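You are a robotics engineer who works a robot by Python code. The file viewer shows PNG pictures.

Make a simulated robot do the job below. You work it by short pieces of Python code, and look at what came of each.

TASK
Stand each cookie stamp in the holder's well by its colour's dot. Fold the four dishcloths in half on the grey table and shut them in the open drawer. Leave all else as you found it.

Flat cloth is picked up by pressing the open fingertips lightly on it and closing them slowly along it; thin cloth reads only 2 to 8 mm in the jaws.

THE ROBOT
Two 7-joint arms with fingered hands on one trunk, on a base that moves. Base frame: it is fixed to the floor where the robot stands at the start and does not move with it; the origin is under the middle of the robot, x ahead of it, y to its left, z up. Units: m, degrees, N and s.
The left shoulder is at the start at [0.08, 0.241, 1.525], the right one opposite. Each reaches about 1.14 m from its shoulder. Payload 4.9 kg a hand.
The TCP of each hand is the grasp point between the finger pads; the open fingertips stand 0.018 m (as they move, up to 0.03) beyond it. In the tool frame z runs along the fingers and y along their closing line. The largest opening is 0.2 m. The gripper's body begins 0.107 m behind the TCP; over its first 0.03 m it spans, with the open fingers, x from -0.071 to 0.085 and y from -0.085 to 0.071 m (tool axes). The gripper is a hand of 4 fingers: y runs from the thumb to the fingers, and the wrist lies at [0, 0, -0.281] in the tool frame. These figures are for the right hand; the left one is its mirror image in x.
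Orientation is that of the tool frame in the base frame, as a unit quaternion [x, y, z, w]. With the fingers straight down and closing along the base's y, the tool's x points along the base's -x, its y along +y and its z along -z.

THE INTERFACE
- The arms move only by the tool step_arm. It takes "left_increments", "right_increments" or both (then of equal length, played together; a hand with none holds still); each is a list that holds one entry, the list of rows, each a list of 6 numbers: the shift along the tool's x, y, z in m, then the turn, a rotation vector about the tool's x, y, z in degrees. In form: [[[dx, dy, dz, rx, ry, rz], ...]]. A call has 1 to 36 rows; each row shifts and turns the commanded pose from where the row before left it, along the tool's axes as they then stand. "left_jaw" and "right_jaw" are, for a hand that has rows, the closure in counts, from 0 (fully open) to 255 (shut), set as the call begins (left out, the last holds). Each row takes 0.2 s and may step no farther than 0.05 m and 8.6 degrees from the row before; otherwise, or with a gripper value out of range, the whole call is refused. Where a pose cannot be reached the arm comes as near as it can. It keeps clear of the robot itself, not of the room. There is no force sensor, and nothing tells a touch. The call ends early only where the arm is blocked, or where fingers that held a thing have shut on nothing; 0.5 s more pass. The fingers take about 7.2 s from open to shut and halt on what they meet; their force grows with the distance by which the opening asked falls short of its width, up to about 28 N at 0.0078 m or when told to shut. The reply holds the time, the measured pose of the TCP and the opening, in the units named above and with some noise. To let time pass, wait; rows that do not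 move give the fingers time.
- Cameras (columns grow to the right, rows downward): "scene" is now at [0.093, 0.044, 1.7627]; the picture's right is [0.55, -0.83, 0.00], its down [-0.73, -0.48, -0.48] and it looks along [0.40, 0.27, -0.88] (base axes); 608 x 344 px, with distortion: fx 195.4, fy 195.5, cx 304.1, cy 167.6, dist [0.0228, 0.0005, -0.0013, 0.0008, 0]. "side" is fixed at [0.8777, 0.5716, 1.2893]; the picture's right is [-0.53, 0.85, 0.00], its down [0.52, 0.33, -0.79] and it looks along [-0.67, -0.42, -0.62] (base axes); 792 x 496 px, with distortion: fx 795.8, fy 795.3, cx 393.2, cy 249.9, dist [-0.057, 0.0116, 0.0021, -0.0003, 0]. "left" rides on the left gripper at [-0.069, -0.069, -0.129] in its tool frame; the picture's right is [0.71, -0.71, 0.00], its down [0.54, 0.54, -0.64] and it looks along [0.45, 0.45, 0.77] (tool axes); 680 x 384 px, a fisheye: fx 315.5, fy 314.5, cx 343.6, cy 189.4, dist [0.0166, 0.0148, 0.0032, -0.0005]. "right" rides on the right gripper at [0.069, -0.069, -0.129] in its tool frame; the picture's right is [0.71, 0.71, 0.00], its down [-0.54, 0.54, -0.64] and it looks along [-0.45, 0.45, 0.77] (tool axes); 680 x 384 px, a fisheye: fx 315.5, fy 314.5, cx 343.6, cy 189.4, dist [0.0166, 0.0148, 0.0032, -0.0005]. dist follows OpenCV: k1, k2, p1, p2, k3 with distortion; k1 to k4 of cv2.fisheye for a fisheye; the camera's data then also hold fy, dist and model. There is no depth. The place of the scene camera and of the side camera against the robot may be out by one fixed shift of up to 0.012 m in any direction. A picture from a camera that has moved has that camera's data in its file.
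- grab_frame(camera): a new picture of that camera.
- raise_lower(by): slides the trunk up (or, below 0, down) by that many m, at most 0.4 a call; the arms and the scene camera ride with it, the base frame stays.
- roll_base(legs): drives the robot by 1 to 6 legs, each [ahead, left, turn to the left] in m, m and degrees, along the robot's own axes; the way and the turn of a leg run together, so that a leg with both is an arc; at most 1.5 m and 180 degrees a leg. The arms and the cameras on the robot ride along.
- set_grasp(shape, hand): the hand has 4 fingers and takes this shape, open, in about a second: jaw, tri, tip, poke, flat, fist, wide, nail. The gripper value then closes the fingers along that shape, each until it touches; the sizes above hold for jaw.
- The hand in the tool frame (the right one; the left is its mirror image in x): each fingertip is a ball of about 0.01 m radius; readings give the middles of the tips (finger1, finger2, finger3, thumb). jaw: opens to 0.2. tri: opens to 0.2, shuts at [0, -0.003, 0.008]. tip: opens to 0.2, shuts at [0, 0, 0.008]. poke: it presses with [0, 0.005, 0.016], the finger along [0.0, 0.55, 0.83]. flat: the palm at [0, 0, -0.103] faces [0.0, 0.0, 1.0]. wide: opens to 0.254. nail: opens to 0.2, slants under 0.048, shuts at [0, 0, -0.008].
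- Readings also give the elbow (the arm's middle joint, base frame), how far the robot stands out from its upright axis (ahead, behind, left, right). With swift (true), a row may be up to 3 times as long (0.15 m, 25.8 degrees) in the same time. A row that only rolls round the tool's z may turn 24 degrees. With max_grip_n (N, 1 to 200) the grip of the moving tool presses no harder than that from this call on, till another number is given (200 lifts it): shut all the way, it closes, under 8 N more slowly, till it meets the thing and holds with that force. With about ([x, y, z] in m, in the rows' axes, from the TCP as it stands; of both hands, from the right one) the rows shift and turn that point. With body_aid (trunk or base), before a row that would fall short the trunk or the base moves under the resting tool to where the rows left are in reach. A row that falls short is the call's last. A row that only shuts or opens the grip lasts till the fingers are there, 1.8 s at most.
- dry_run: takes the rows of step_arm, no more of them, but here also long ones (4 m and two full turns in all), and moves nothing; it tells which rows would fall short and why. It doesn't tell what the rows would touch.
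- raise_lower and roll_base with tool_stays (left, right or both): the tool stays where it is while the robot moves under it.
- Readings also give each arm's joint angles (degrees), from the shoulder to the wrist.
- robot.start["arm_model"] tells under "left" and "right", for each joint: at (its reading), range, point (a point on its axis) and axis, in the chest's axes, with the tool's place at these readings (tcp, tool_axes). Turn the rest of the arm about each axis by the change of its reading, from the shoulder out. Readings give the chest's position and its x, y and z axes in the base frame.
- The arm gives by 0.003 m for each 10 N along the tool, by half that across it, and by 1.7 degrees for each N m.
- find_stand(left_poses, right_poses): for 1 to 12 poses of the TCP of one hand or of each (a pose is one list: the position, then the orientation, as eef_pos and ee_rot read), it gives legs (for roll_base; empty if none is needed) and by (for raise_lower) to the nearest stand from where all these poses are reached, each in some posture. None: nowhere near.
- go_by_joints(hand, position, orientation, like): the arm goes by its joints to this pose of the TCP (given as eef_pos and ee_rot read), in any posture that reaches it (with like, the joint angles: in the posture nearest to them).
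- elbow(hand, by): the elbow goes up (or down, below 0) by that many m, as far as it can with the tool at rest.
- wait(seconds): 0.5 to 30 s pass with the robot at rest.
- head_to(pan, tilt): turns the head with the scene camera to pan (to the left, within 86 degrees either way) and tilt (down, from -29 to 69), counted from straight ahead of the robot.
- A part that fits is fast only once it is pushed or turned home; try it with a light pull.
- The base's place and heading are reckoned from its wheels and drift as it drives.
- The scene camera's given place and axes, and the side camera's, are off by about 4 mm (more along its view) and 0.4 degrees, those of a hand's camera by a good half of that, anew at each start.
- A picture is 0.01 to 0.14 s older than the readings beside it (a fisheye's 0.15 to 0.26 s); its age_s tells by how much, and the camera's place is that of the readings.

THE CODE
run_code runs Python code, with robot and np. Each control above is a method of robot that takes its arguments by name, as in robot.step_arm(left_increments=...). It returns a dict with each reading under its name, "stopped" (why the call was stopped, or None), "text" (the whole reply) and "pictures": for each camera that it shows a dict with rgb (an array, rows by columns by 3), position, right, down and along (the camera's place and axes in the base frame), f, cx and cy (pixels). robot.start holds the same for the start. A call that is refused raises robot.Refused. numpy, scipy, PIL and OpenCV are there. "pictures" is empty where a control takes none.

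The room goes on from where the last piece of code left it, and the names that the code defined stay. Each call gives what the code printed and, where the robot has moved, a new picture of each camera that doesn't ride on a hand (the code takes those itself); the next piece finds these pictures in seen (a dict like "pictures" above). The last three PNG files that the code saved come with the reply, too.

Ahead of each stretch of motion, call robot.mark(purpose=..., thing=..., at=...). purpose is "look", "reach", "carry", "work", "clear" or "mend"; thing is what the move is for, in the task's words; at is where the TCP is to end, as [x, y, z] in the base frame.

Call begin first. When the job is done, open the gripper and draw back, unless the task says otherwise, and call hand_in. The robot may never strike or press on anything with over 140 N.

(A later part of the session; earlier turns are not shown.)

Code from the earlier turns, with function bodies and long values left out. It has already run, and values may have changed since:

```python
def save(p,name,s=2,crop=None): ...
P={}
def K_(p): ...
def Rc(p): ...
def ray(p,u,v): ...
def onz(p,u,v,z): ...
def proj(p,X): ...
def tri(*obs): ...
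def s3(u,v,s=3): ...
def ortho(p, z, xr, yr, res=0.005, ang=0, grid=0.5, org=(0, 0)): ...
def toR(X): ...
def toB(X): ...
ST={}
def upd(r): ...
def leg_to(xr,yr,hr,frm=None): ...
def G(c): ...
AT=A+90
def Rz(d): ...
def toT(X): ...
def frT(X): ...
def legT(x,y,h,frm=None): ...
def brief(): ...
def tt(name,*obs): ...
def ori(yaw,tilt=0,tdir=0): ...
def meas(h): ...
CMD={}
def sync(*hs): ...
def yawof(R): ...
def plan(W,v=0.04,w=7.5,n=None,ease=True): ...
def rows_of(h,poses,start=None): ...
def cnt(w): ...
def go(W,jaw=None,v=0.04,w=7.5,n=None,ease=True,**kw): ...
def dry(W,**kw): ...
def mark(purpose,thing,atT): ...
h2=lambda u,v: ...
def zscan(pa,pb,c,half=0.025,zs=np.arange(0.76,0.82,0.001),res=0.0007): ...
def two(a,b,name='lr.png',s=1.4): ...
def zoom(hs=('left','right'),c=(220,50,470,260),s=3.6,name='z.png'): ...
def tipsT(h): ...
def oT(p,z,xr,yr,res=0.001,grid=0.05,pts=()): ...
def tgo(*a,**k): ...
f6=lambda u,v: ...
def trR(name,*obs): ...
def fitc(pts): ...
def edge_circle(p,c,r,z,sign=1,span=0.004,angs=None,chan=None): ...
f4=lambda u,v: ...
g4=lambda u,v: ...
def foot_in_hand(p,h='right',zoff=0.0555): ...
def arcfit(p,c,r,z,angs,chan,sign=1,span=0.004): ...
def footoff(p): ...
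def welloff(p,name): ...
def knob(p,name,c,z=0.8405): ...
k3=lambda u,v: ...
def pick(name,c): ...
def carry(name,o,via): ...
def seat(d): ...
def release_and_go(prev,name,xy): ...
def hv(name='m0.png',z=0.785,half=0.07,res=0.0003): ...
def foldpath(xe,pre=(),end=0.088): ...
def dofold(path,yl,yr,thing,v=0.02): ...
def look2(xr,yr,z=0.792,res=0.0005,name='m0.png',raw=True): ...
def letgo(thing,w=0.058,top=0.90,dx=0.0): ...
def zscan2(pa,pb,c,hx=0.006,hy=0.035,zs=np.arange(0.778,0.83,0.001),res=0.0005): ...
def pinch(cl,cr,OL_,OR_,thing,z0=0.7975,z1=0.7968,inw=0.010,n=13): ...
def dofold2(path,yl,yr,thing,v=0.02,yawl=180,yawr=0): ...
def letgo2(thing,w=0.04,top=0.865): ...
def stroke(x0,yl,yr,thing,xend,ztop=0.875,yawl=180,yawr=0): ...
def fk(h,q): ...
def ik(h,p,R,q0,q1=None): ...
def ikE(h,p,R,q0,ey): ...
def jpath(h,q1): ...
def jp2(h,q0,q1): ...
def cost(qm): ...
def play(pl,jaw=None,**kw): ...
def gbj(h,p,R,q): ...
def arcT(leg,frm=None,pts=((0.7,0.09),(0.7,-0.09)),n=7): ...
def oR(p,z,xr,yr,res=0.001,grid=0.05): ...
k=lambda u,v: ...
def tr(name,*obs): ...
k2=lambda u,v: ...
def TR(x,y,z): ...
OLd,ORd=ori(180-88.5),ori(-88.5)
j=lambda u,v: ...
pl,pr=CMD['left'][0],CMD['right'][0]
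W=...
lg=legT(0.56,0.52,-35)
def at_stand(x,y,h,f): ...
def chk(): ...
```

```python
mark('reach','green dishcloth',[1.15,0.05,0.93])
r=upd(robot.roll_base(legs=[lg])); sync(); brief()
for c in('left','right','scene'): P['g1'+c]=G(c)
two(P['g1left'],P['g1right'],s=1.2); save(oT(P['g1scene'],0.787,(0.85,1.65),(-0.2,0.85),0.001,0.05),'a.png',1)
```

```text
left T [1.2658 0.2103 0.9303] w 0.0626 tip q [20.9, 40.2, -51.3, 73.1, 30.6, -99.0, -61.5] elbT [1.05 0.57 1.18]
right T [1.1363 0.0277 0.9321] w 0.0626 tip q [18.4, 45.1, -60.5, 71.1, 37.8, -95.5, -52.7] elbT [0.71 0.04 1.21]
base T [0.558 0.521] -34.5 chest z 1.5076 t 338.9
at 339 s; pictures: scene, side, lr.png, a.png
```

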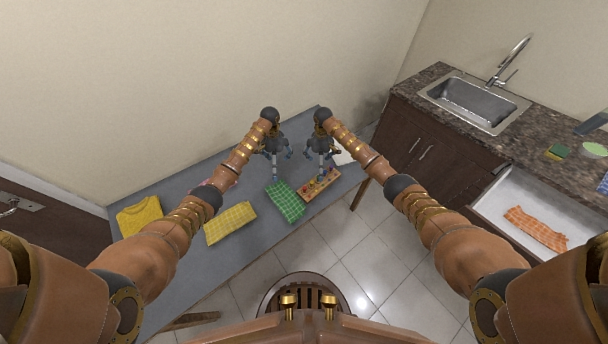

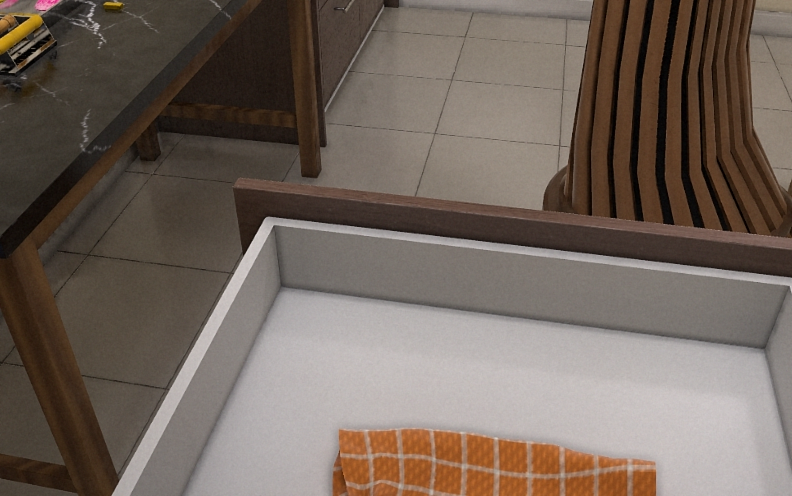

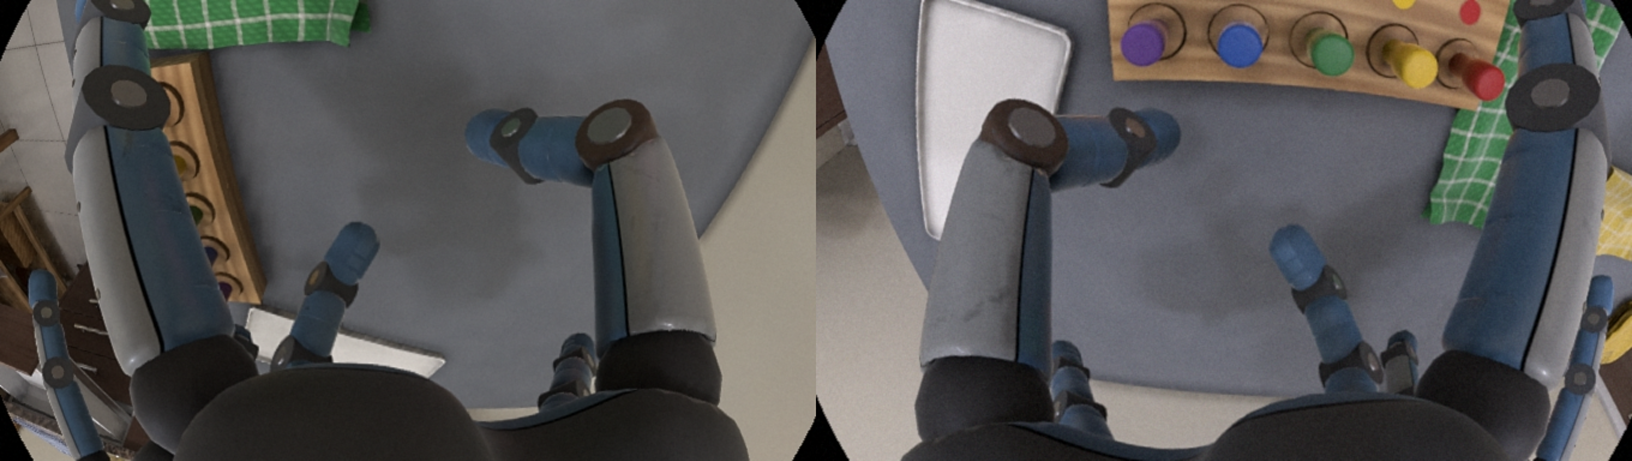

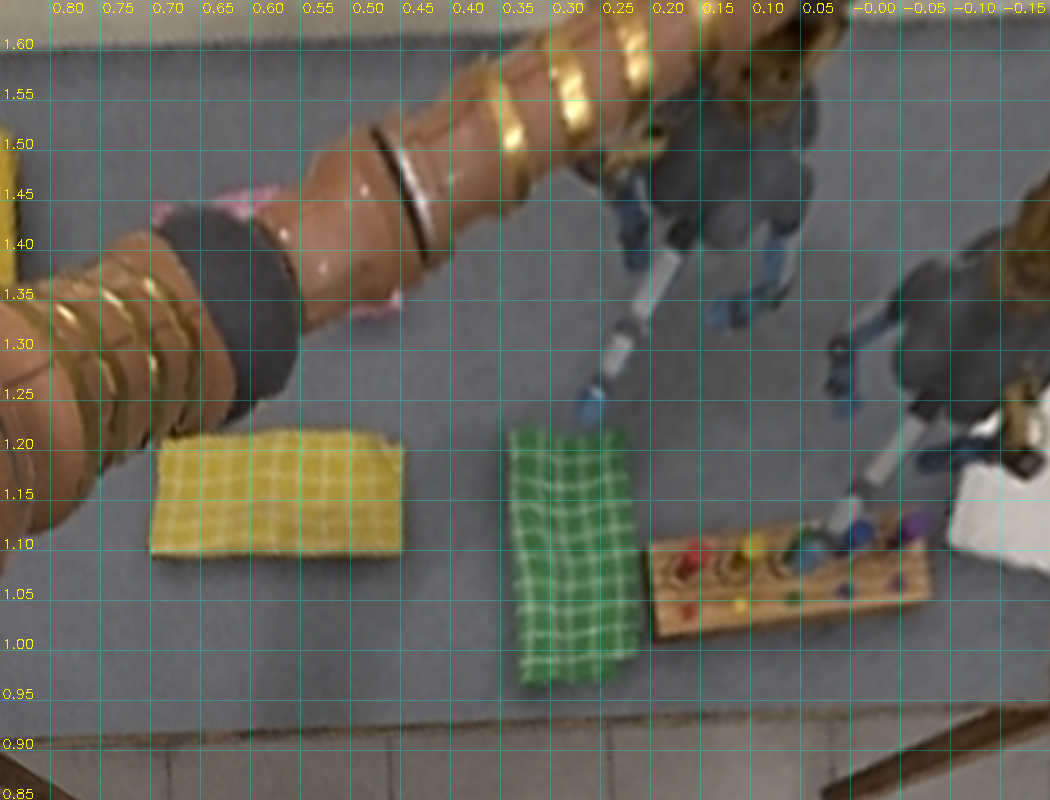

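```python
def pair(c,yaw,d,z,dl=0,dr=0):
    u=np.array([-np.sin(np.radians(yaw)),np.cos(np.radians(yaw))]); c=np.array(c,float)
    return ([*(c+u*d/2),z],ori(180+yaw+dl)),([*(c-u*d/2),z],ori(yaw+dr))
def WP(ps): return {'left':[p[0] for p in ps],'right':[p[1] for p in ps]}
OLg,ORg=ori(92),ori(-96)
W=WP([pair((1.145,0.20),-62,0.215,0.925,0,-4),(([1.197,0.252,0.875],OLg),([0.995,0.245,0.875],ORg))])
dry(W)
mark('reach','green dishcloth',W['right'][-1][0])
tgo(W,v=0.035,jaw={'left':0.062,'right':0.062})
look2((0.92,1.28),(0.12,0.38),z=0.788,res=0.0005)
```

```text
10 every row is in reach
left fingertips at the last pose, as now bent (base frame): [[-0.806, 0.963, 0.888], [-0.655, 0.984, 0.867], [-0.538, 1.08, 0.888], [-0.688, 1.059, 0.867]]
right fingertips at the last pose, as now bent (base frame): [[-0.73, 0.797, 0.888], [-0.602, 0.875, 0.867], [-0.45, 0.875, 0.887], [-0.58, 0.796, 0.866]]
left n 10 at [1.1965 0.2506 0.8747] err [-0.5 -1.4 -0.3] [ 0.1  0.1 -0.1] w 0.0626 f2 [0.0409 0.0078] th [-0.0417  0.0078] q [  34   34  -68   83   32  -96 -109]
right n 10 at [0.9942 0.2431 0.8746] err [-0.8 -1.9 -0.4] [ 0.2 -0.1 -0.1] w 0.0626 f2 [0.0411 0.0076] th [-0.0408  0.0079] q [  20   13  -59  100   12 -107   14]
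at 342 s; pictures: scene, side, m0.png, lr.png
```

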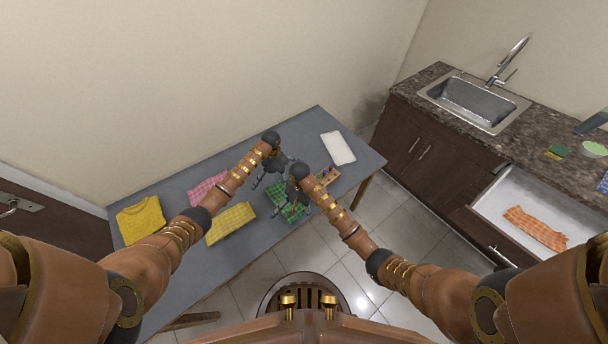

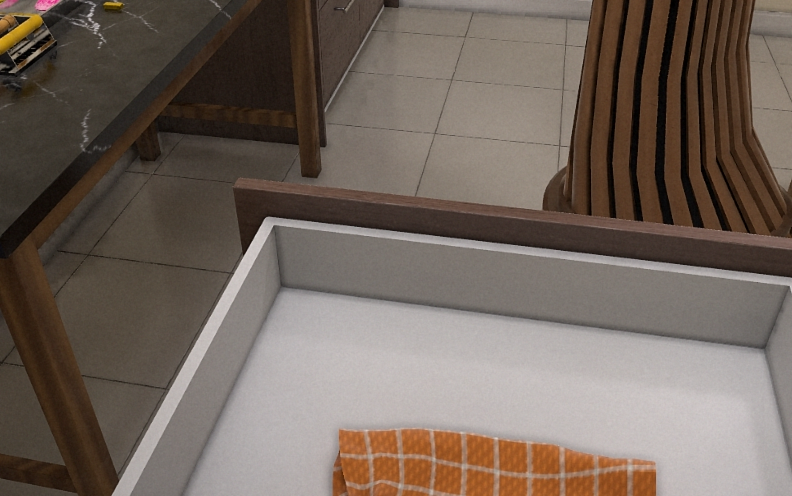

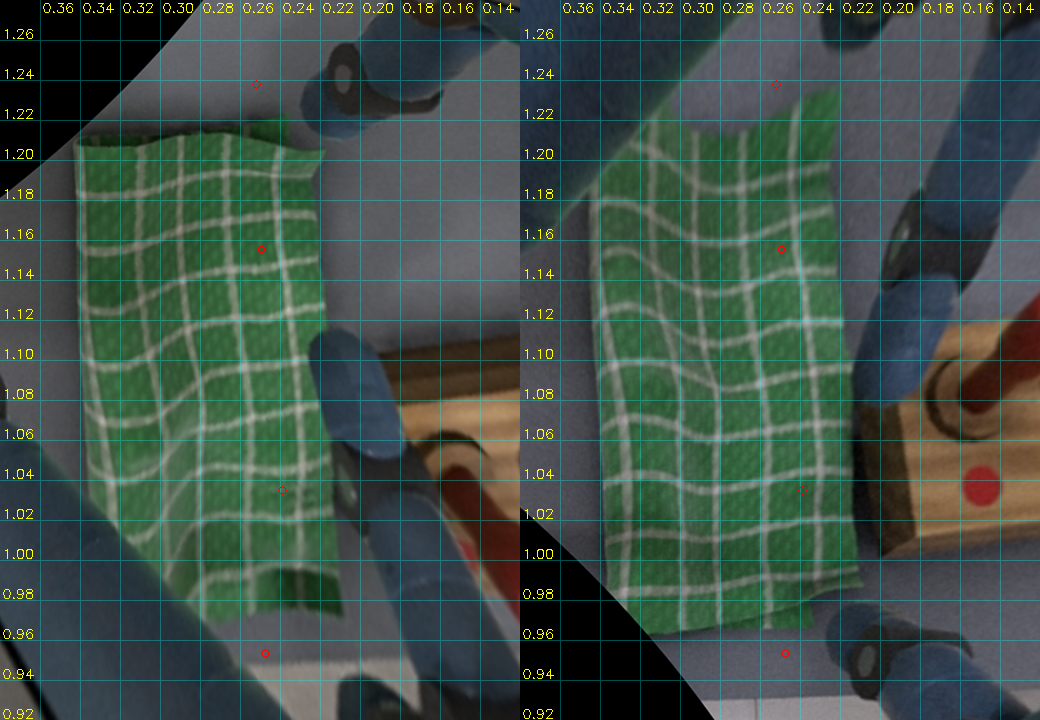

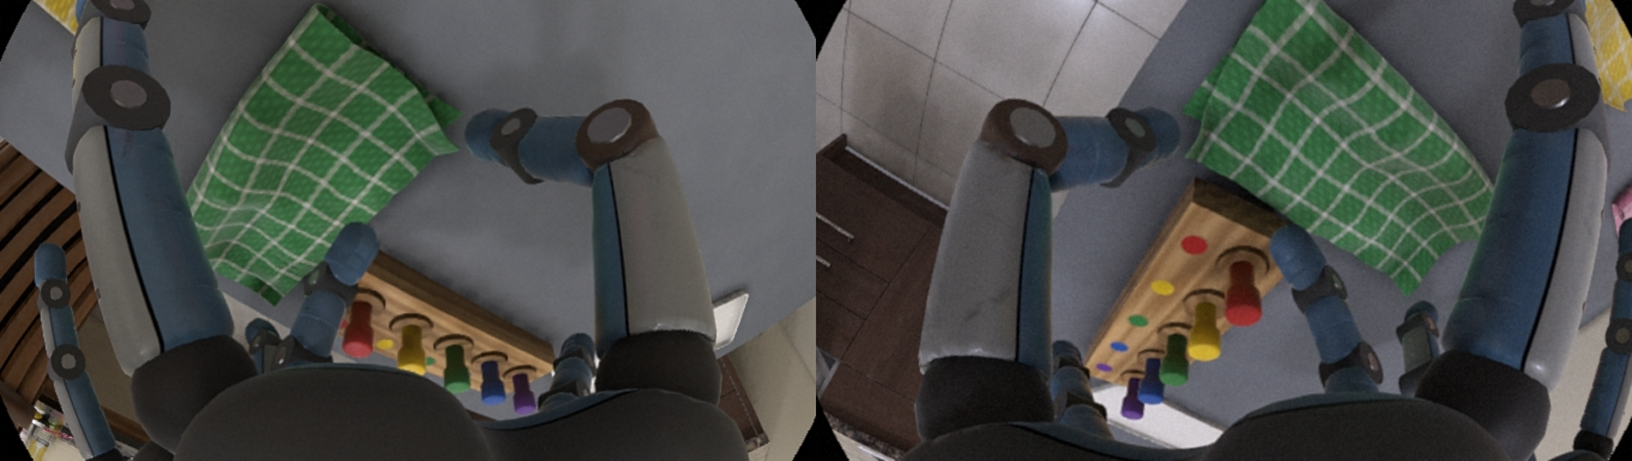

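```python
sync()
OLg,ORg=ori(91),ori(-99)
W={'left':[([1.192,0.238,0.83],OLg),([1.192,0.236,0.808],OLg),([1.192,0.239,0.8008],OLg),([1.192,0.252,0.8005],OLg),([1.192,0.2525,0.7965],OLg)],
   'right':[([0.995,0.233,0.83],ORg),([0.995,0.230,0.808],ORg),([0.995,0.232,0.8016],ORg),([0.995,0.247,0.8013],ORg),([0.995,0.2475,0.797],ORg)]}
mark('reach','green dishcloth',W['right'][-1][0])
tgo(W,v=[0.02,0.012,0.005,0.005,0.004])
look2((0.92,1.28),(0.12,0.38),z=0.786,res=0.0005)
```

```text
left n 12 at [1.1918 0.2521 0.8   ] err [-0.2 -0.4  3.5] [-0.3  0.4 -0.1] w 0.0622 f2 [0.0401 0.0075] th [-0.0417  0.0078] q [  32   32  -70   74   31  -87 -112]
right n 12 at [0.9953 0.2471 0.7997] err [ 0.3 -0.4  2.7] [-0.1 -0.3  0.2] w 0.0622 f2 [0.0411 0.0076] th [-0.0408  0.0079] q [ 20  11 -60  91  10 -96  15]
at 345 s; pictures: scene, side, m0.png, lr.png
```

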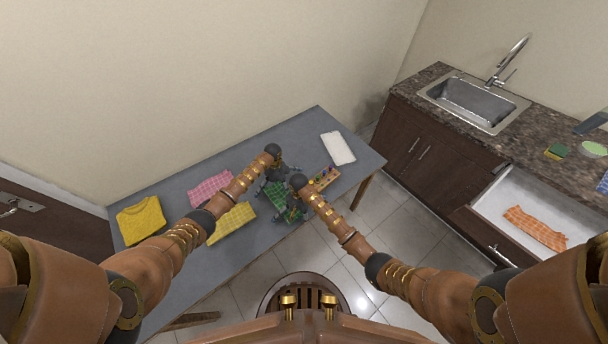

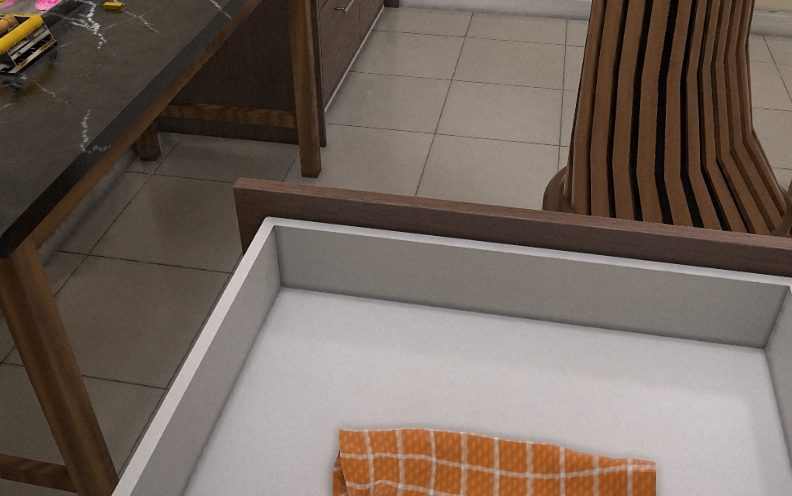

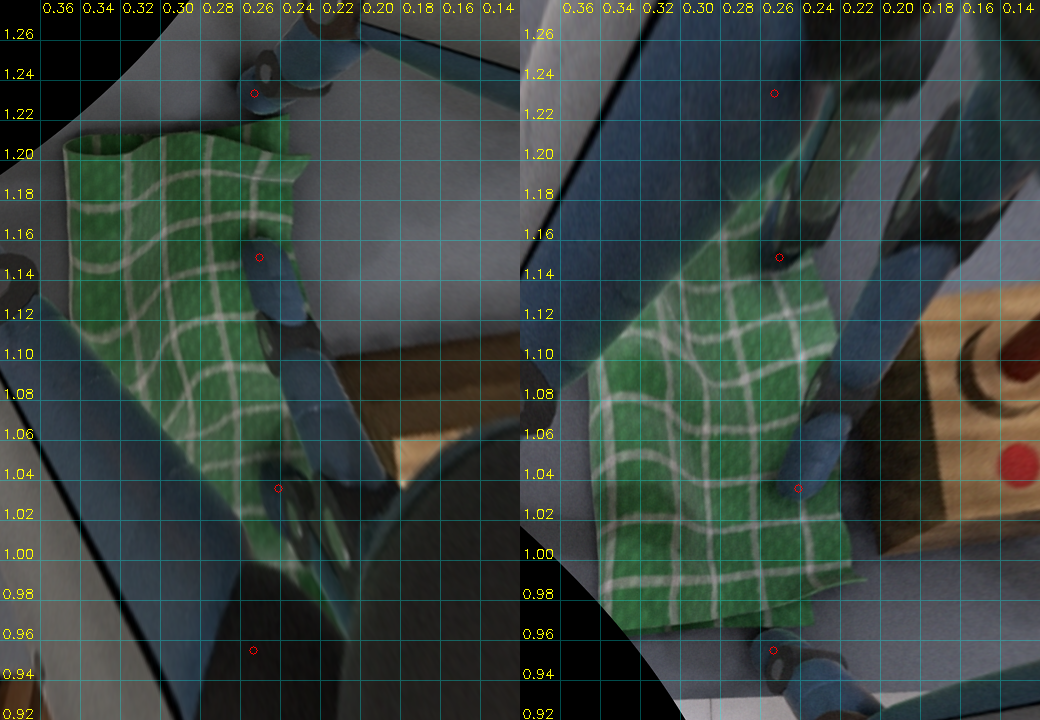

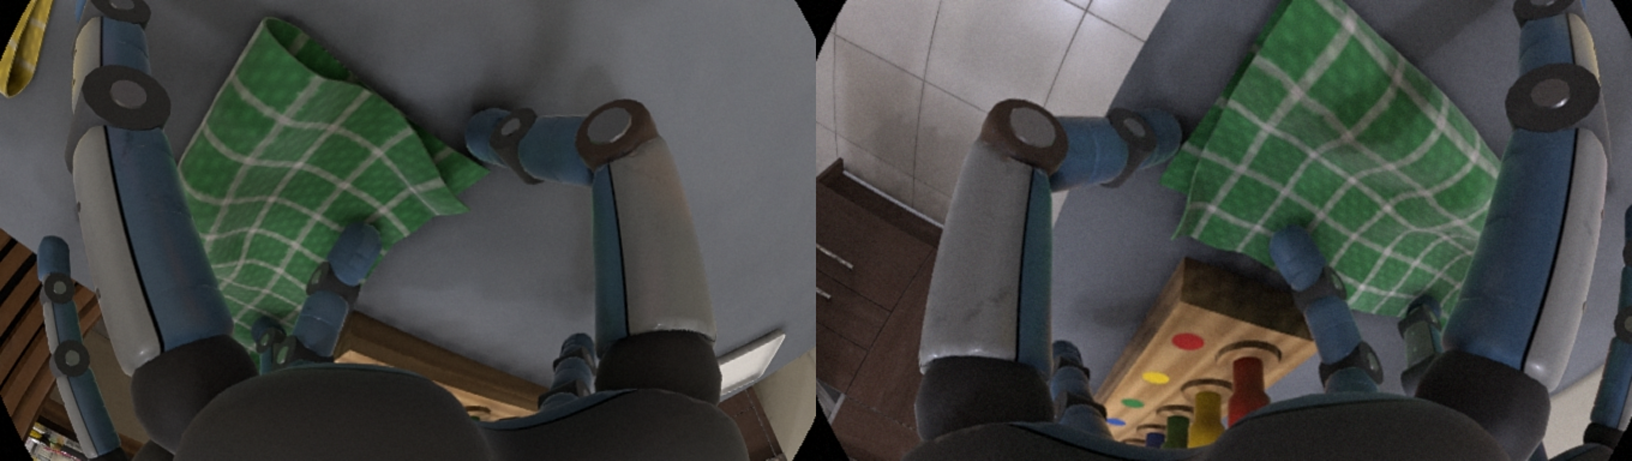

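```python
mark('work','green dishcloth',[1.003,0.254,0.795])
tgo({'right':[([0.995,0.2485,0.8005],ORg),([0.995,0.2555,0.8005],ORg),([0.995,0.2555,0.7965],ORg)]},v=0.004,ease=False)
tgo({'left':[([1.183,0.2525,0.7952],OLg)],'right':[([1.004,0.2545,0.7952],ORg)]},n=14,ease=False,jaw={'left':0,'right':0})
pa=G('left'); pb=G('right')
save(np.hstack([pa['rgb'][0:300,160:450],pb['rgb'][0:300,230:520]]),'a.png',2.7)
```

```text
right n 4 at [0.9952 0.2548 0.7998] err [ 0.2 -0.7  3.3] [-0.1 -0.4  0.1] w 0.0619 f2 [0.0404 0.0077] th [-0.0408  0.0079] q [ 20  11 -61  91   9 -96  16]
left n 14 at [1.1849 0.2528 0.7979] err [1.9 0.3 2.7] [-0.3 -0.2 -0. ] w 0.0187 f2 [0.0297 0.0056] th [0.0104 0.0035] q [  33   32  -70   75   30  -87 -111]
right n 14 at [1.0025 0.2543 0.7985] err [-1.5 -0.2  3.3] [-0.1 -0.3  0.2] w 0.0168 f2 [0.032  0.0078] th [0.0128 0.0012] q [ 18  13 -60  90  11 -96  17]
at 352 s; pictures: scene, side, a.png
```

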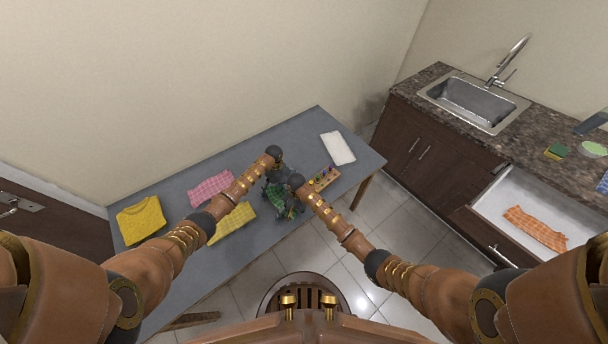

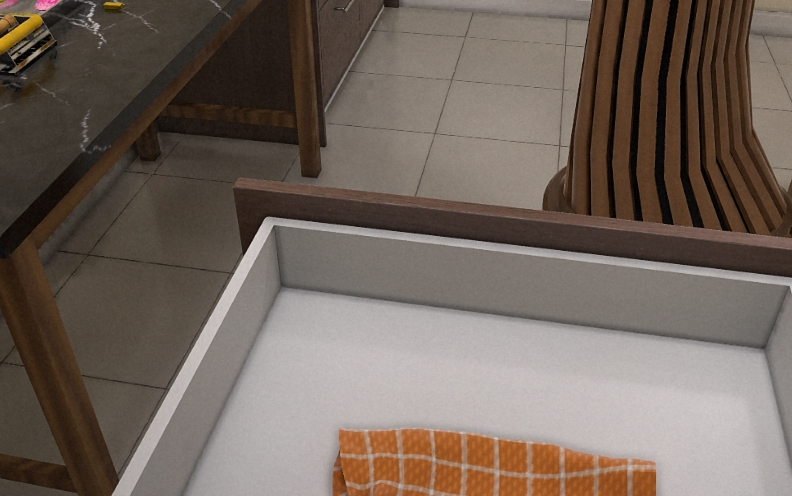

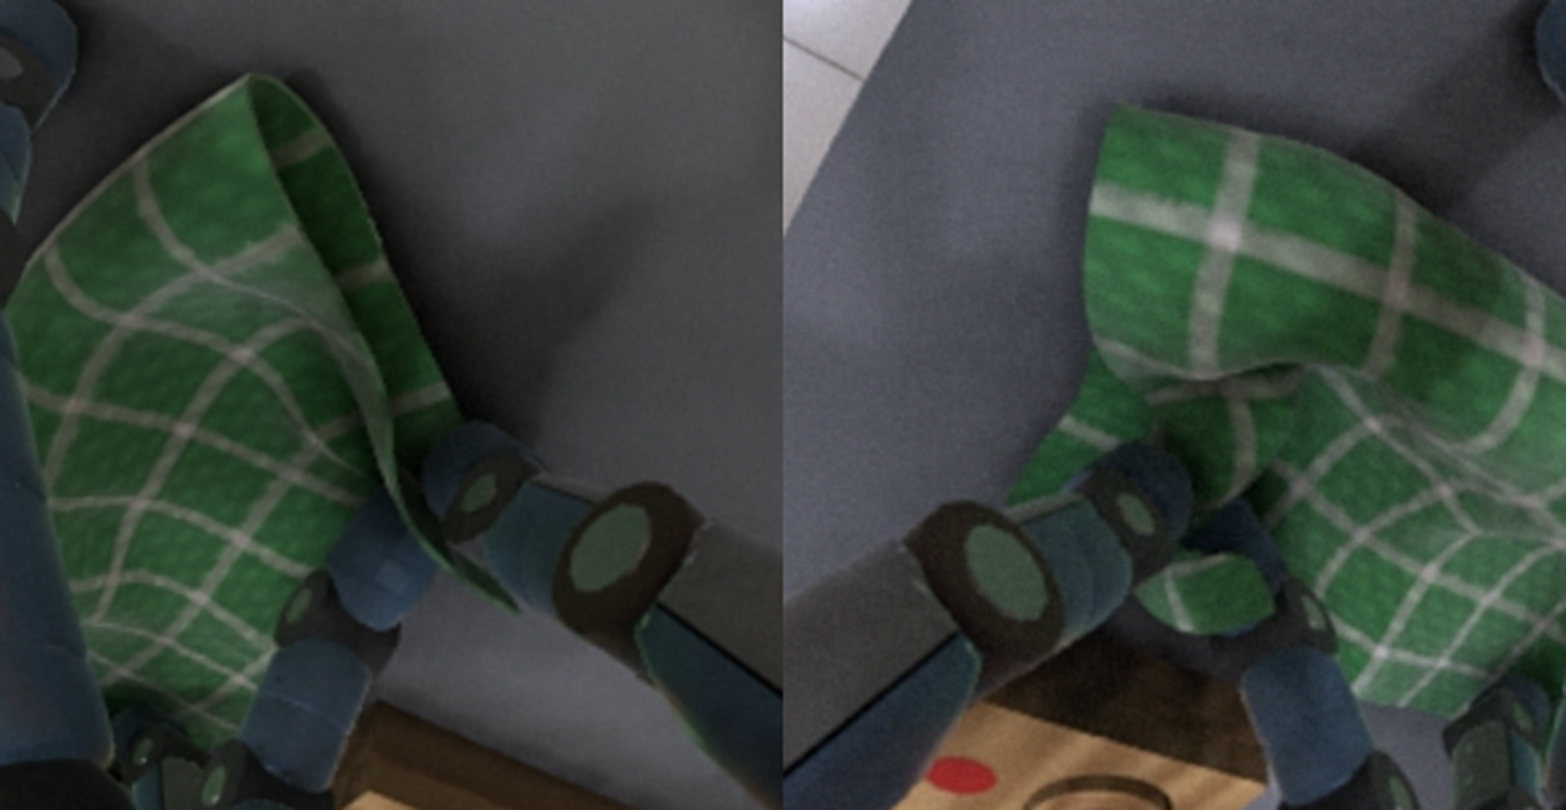

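```python
mark('carry','green dishcloth',[1.003,0.26,0.832])
tgo({'left':[([1.184,0.254,0.812],OLg),([1.184,0.259,0.832],OLg)],'right':[([1.003,0.255,0.812],ORg),([1.003,0.26,0.832],ORg)]},v=[0.01,0.015])
pa=G('left'); pb=G('right')
save(np.hstack([pa['rgb'][0:300,160:450],pb['rgb'][0:300,230:520]]),'a.png',2.7)
```

```text
left n 5 at [1.1852 0.2594 0.8324] err [1.2 0.4 0.4] [-0.2 -0.1 -0.1] w 0.0185 f2 [0.0297 0.0056] th [0.0104 0.0035] q [  36   32  -71   81   29  -92 -111]
right n 5 at [1.0021 0.2598 0.8327] err [-0.9 -0.2  0.7] [0.  0.  0.2] w 0.0168 f2 [0.032  0.0078] th [0.0128 0.0012] q [  17   13  -60   94   11 -101   18]
at 353 s; pictures: scene, side, a.png
```

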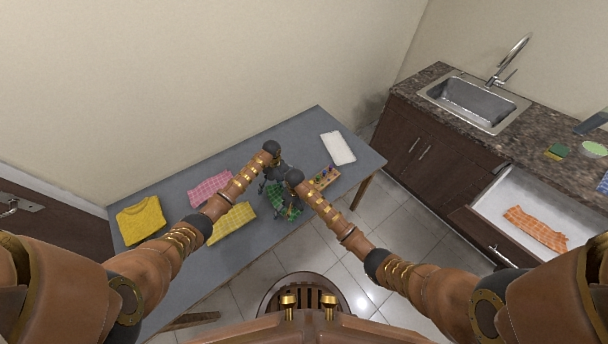

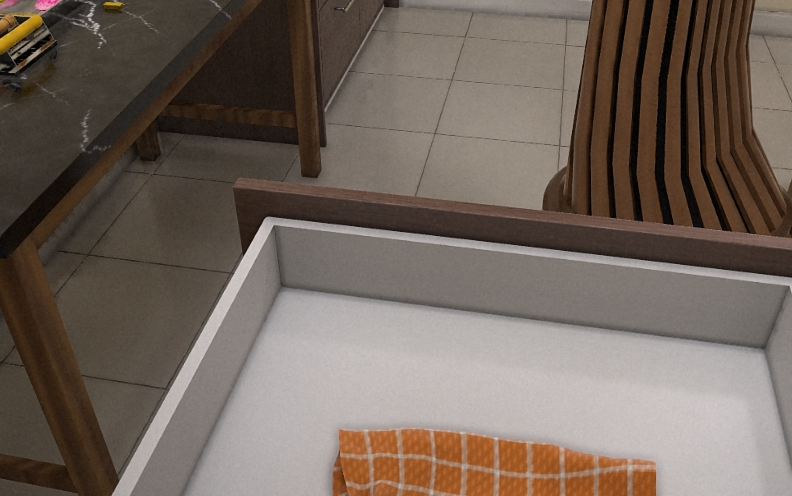

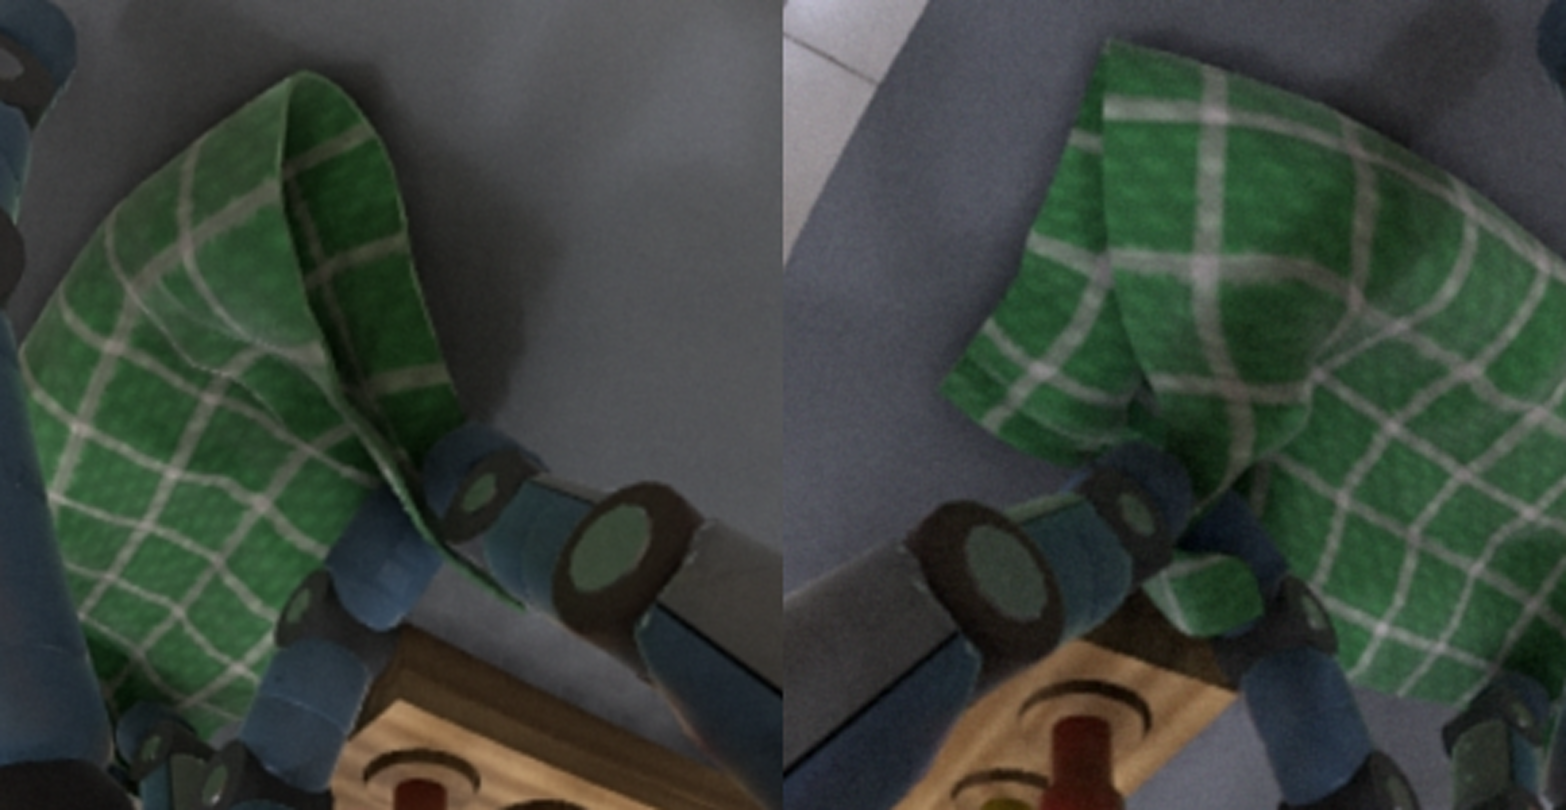

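```python
ORg2=ori(-99,2.5,171)
mark('mend','green dishcloth',[0.99,0.254,0.833])
tgo({'left':[([1.184,0.254,0.808],OLg)],'right':[([0.998,0.254,0.808],ORg)]},v=0.012)
tgo({'right':[([0.992,0.254,0.814],ORg),([0.986,0.254,0.835],ORg2)]},v=[0.0025,0.007],jaw={'right':0.064})
look2((0.92,1.28),(0.12,0.38),z=0.786,res=0.0005,raw=False)
save(P['last_right'],'a.png',3.2,(230,0,560,330))
```

```text
left n 4 at [1.1853 0.2541 0.8085] err [1.3 0.1 0.5] [-0.2 -0.1 -0.1] w 0.0187 f2 [0.0297 0.0056] th [0.0104 0.0035] q [  34   32  -70   77   29  -89 -111]
right n 4 at [0.9972 0.2541 0.8081] err [-0.8  0.1  0.1] [0.  0.  0.2] w 0.0168 f2 [0.032  0.0078] th [0.0128 0.0012] q [ 18  12 -60  92  10 -98  16]
right n 9 at [0.9851 0.2537 0.8351] err [-0.9 -0.3  0.1] [-0.2 -0.2  0.2] w 0.0643 f2 [0.0413 0.0078] th [-0.0422  0.0073] q [  22    7  -59   99    5 -100   12]
at 357 s; pictures: scene, side, m0.png, a.png
```

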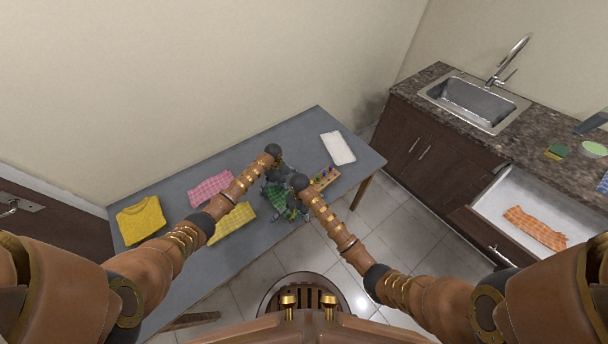

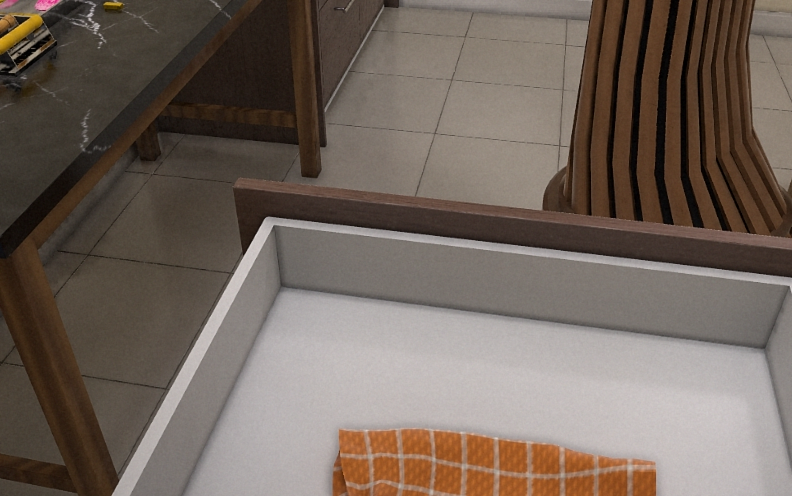

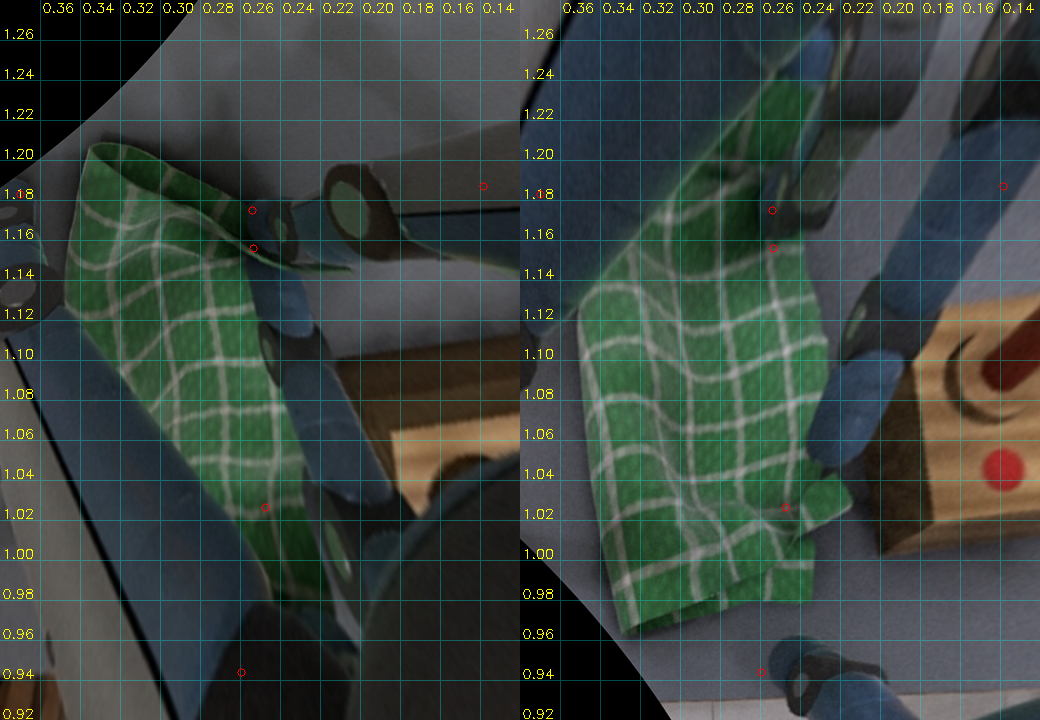

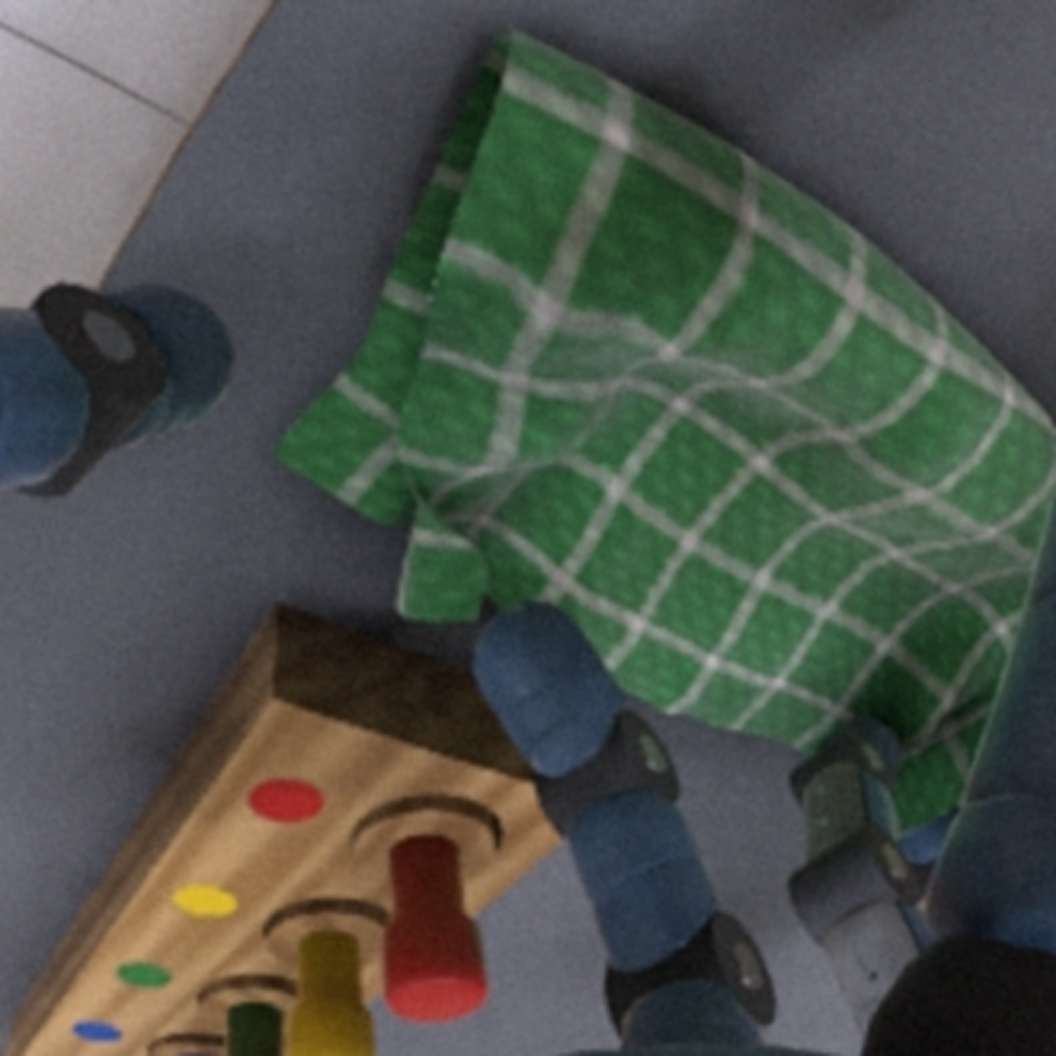

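```python
ORg3=ori(-99)
W={'right':[([0.966,0.261,0.826],ORg3),([0.963,0.261,0.806],ORg3),([0.960,0.261,0.8008],ORg3),([0.933,0.258,0.8005],ORg3),([0.931,0.258,0.812],ORg3),([0.965,0.256,0.84],ORg2)]}
dry(W,v=[0.015,0.008,0.004,0.005,0.008,0.018])
mark('mend','green dishcloth',W['right'][-1][0])
tgo(W,v=[0.015,0.008,0.004,0.005,0.008,0.018])
look2((0.92,1.28),(0.12,0.38),z=0.786,res=0.0005,raw=False)
save(P['last_right'],'a.png',3.2,(230,0,560,330))
```

```text
17 every row is in reach
right fingertips at the last pose, as now bent (base frame): [[-0.734, 0.771, 0.853], [-0.601, 0.845, 0.834], [-0.45, 0.834, 0.853], [-0.583, 0.763, 0.83]]
right n 17 at [0.9641 0.2559 0.8405] err [-0.9 -0.1  0.5] [-0.1 -0.   0.2] w 0.0641 f2 [0.0421 0.0079] th [-0.0422  0.0073] q [  24    2  -58  103    2 -101    9]
at 361 s; pictures: scene, side, m0.png, a.png
```

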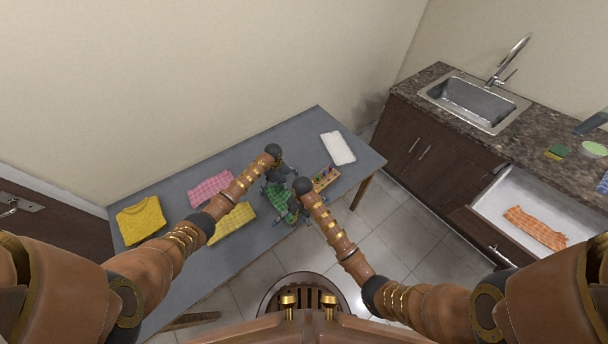

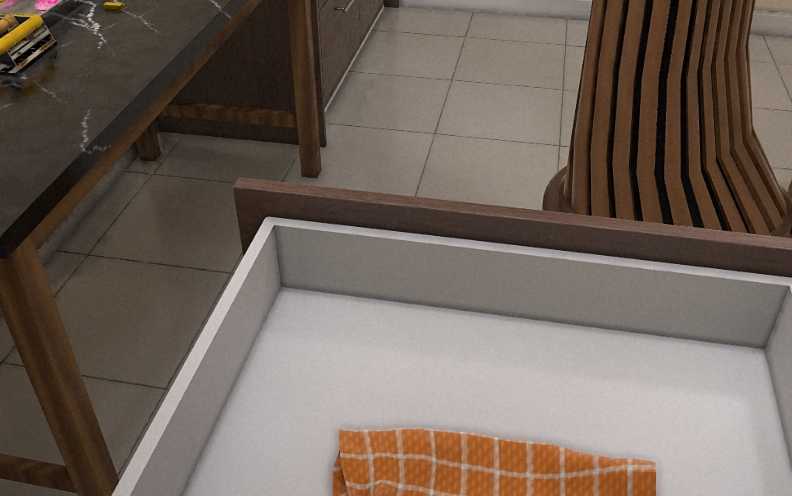

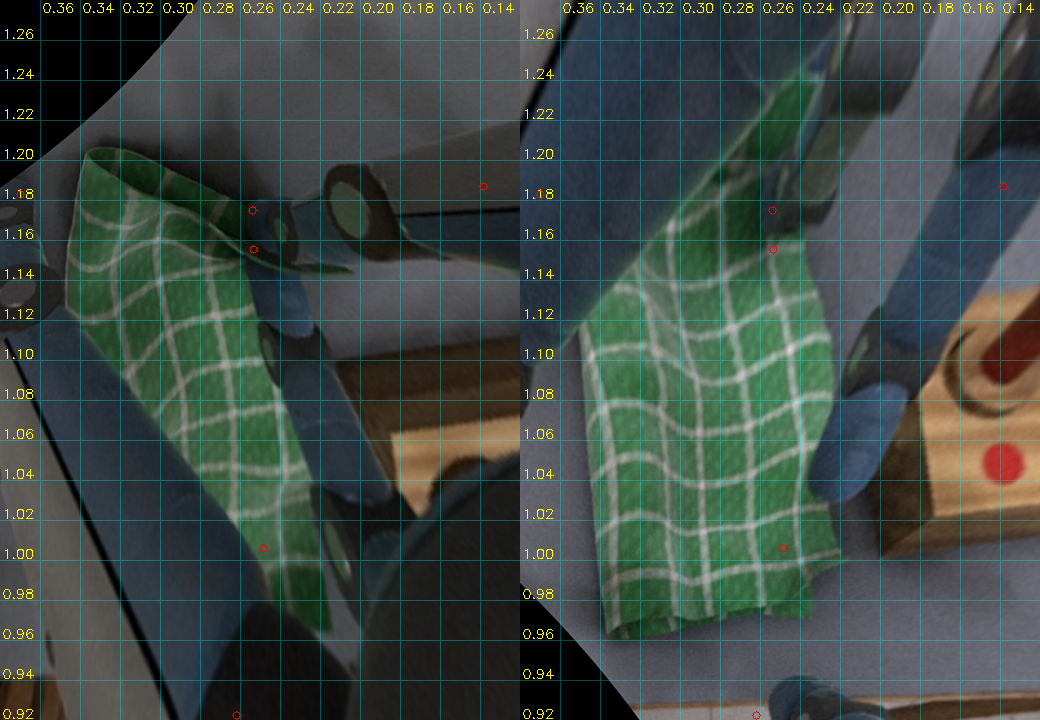

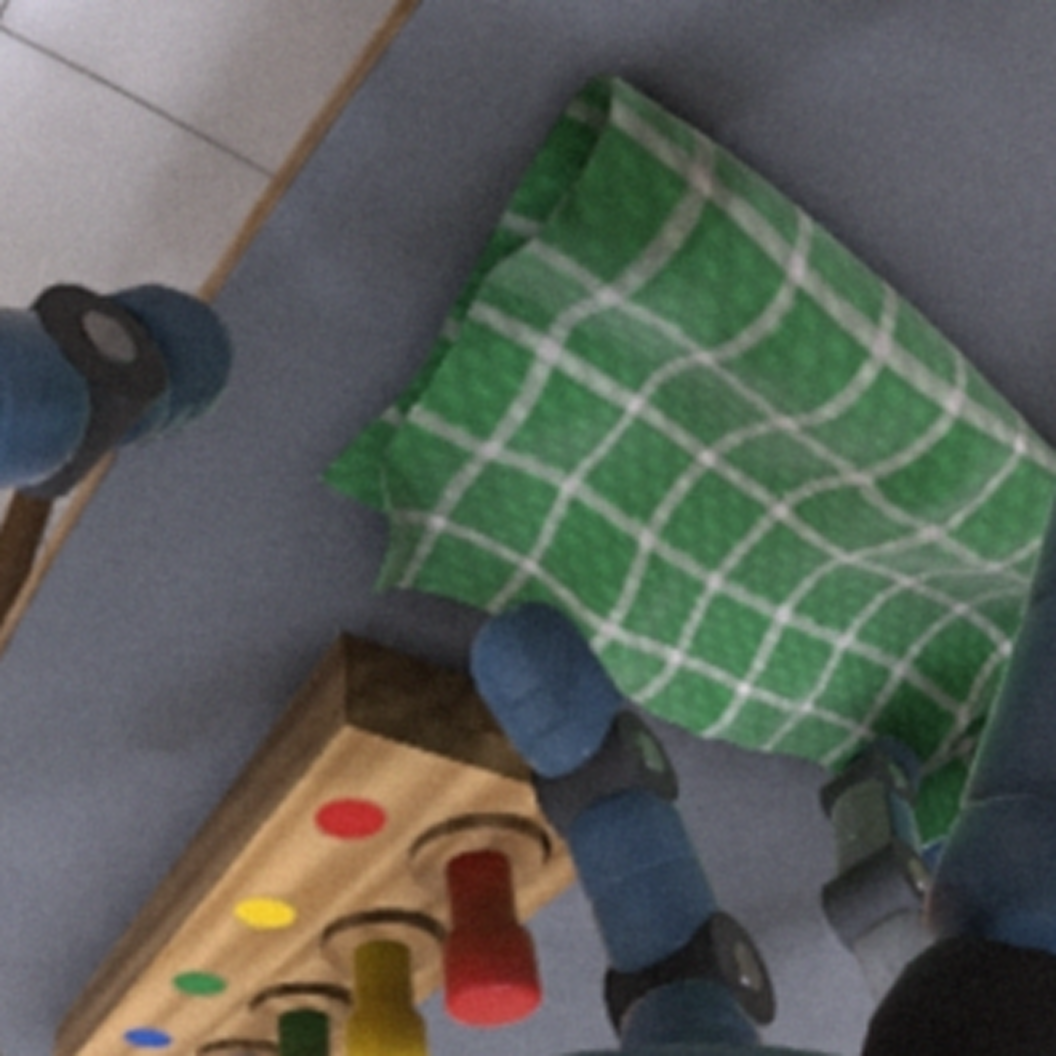

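```python
ORg2=ori(-96,2.5,174)
mark('mend','green dishcloth',[1.005,0.251,0.795])
tgo({'right':[([0.995,0.249,0.826],ORg2),([1.0,0.247,0.81],ORg2),([1.0,0.247,0.7962],ORg2)]},v=[0.018,0.01,0.006])
pa=G('right')
tgo({'right':[([1.005,0.251,0.7945],ORg2)]},n=14,ease=False,jaw={'right':0})
pb=G('right')
save(np.hstack([p['rgb'][0:300,230:520] for p in (pa,pb)]),'a.png',2.7)
```

```text
right n 8 at [0.9985 0.2467 0.8   ] err [-1.5 -0.3  3.8] [-0.1  0.5 -0.1] w 0.0655 f2 [0.0417 0.008 ] th [-0.0413  0.0061] q [ 22  10 -61  92   8 -95  12]
right n 14 at [1.004  0.2496 0.7969] err [-1.  -1.4  2.4] [-0.3 -0.2 -0.1] w 0.0096 f2 [0.0192 0.0056] th [0.0001 0.0047] q [ 21  11 -61  92   8 -94  12]
at 370 s; pictures: scene, side, a.png
```

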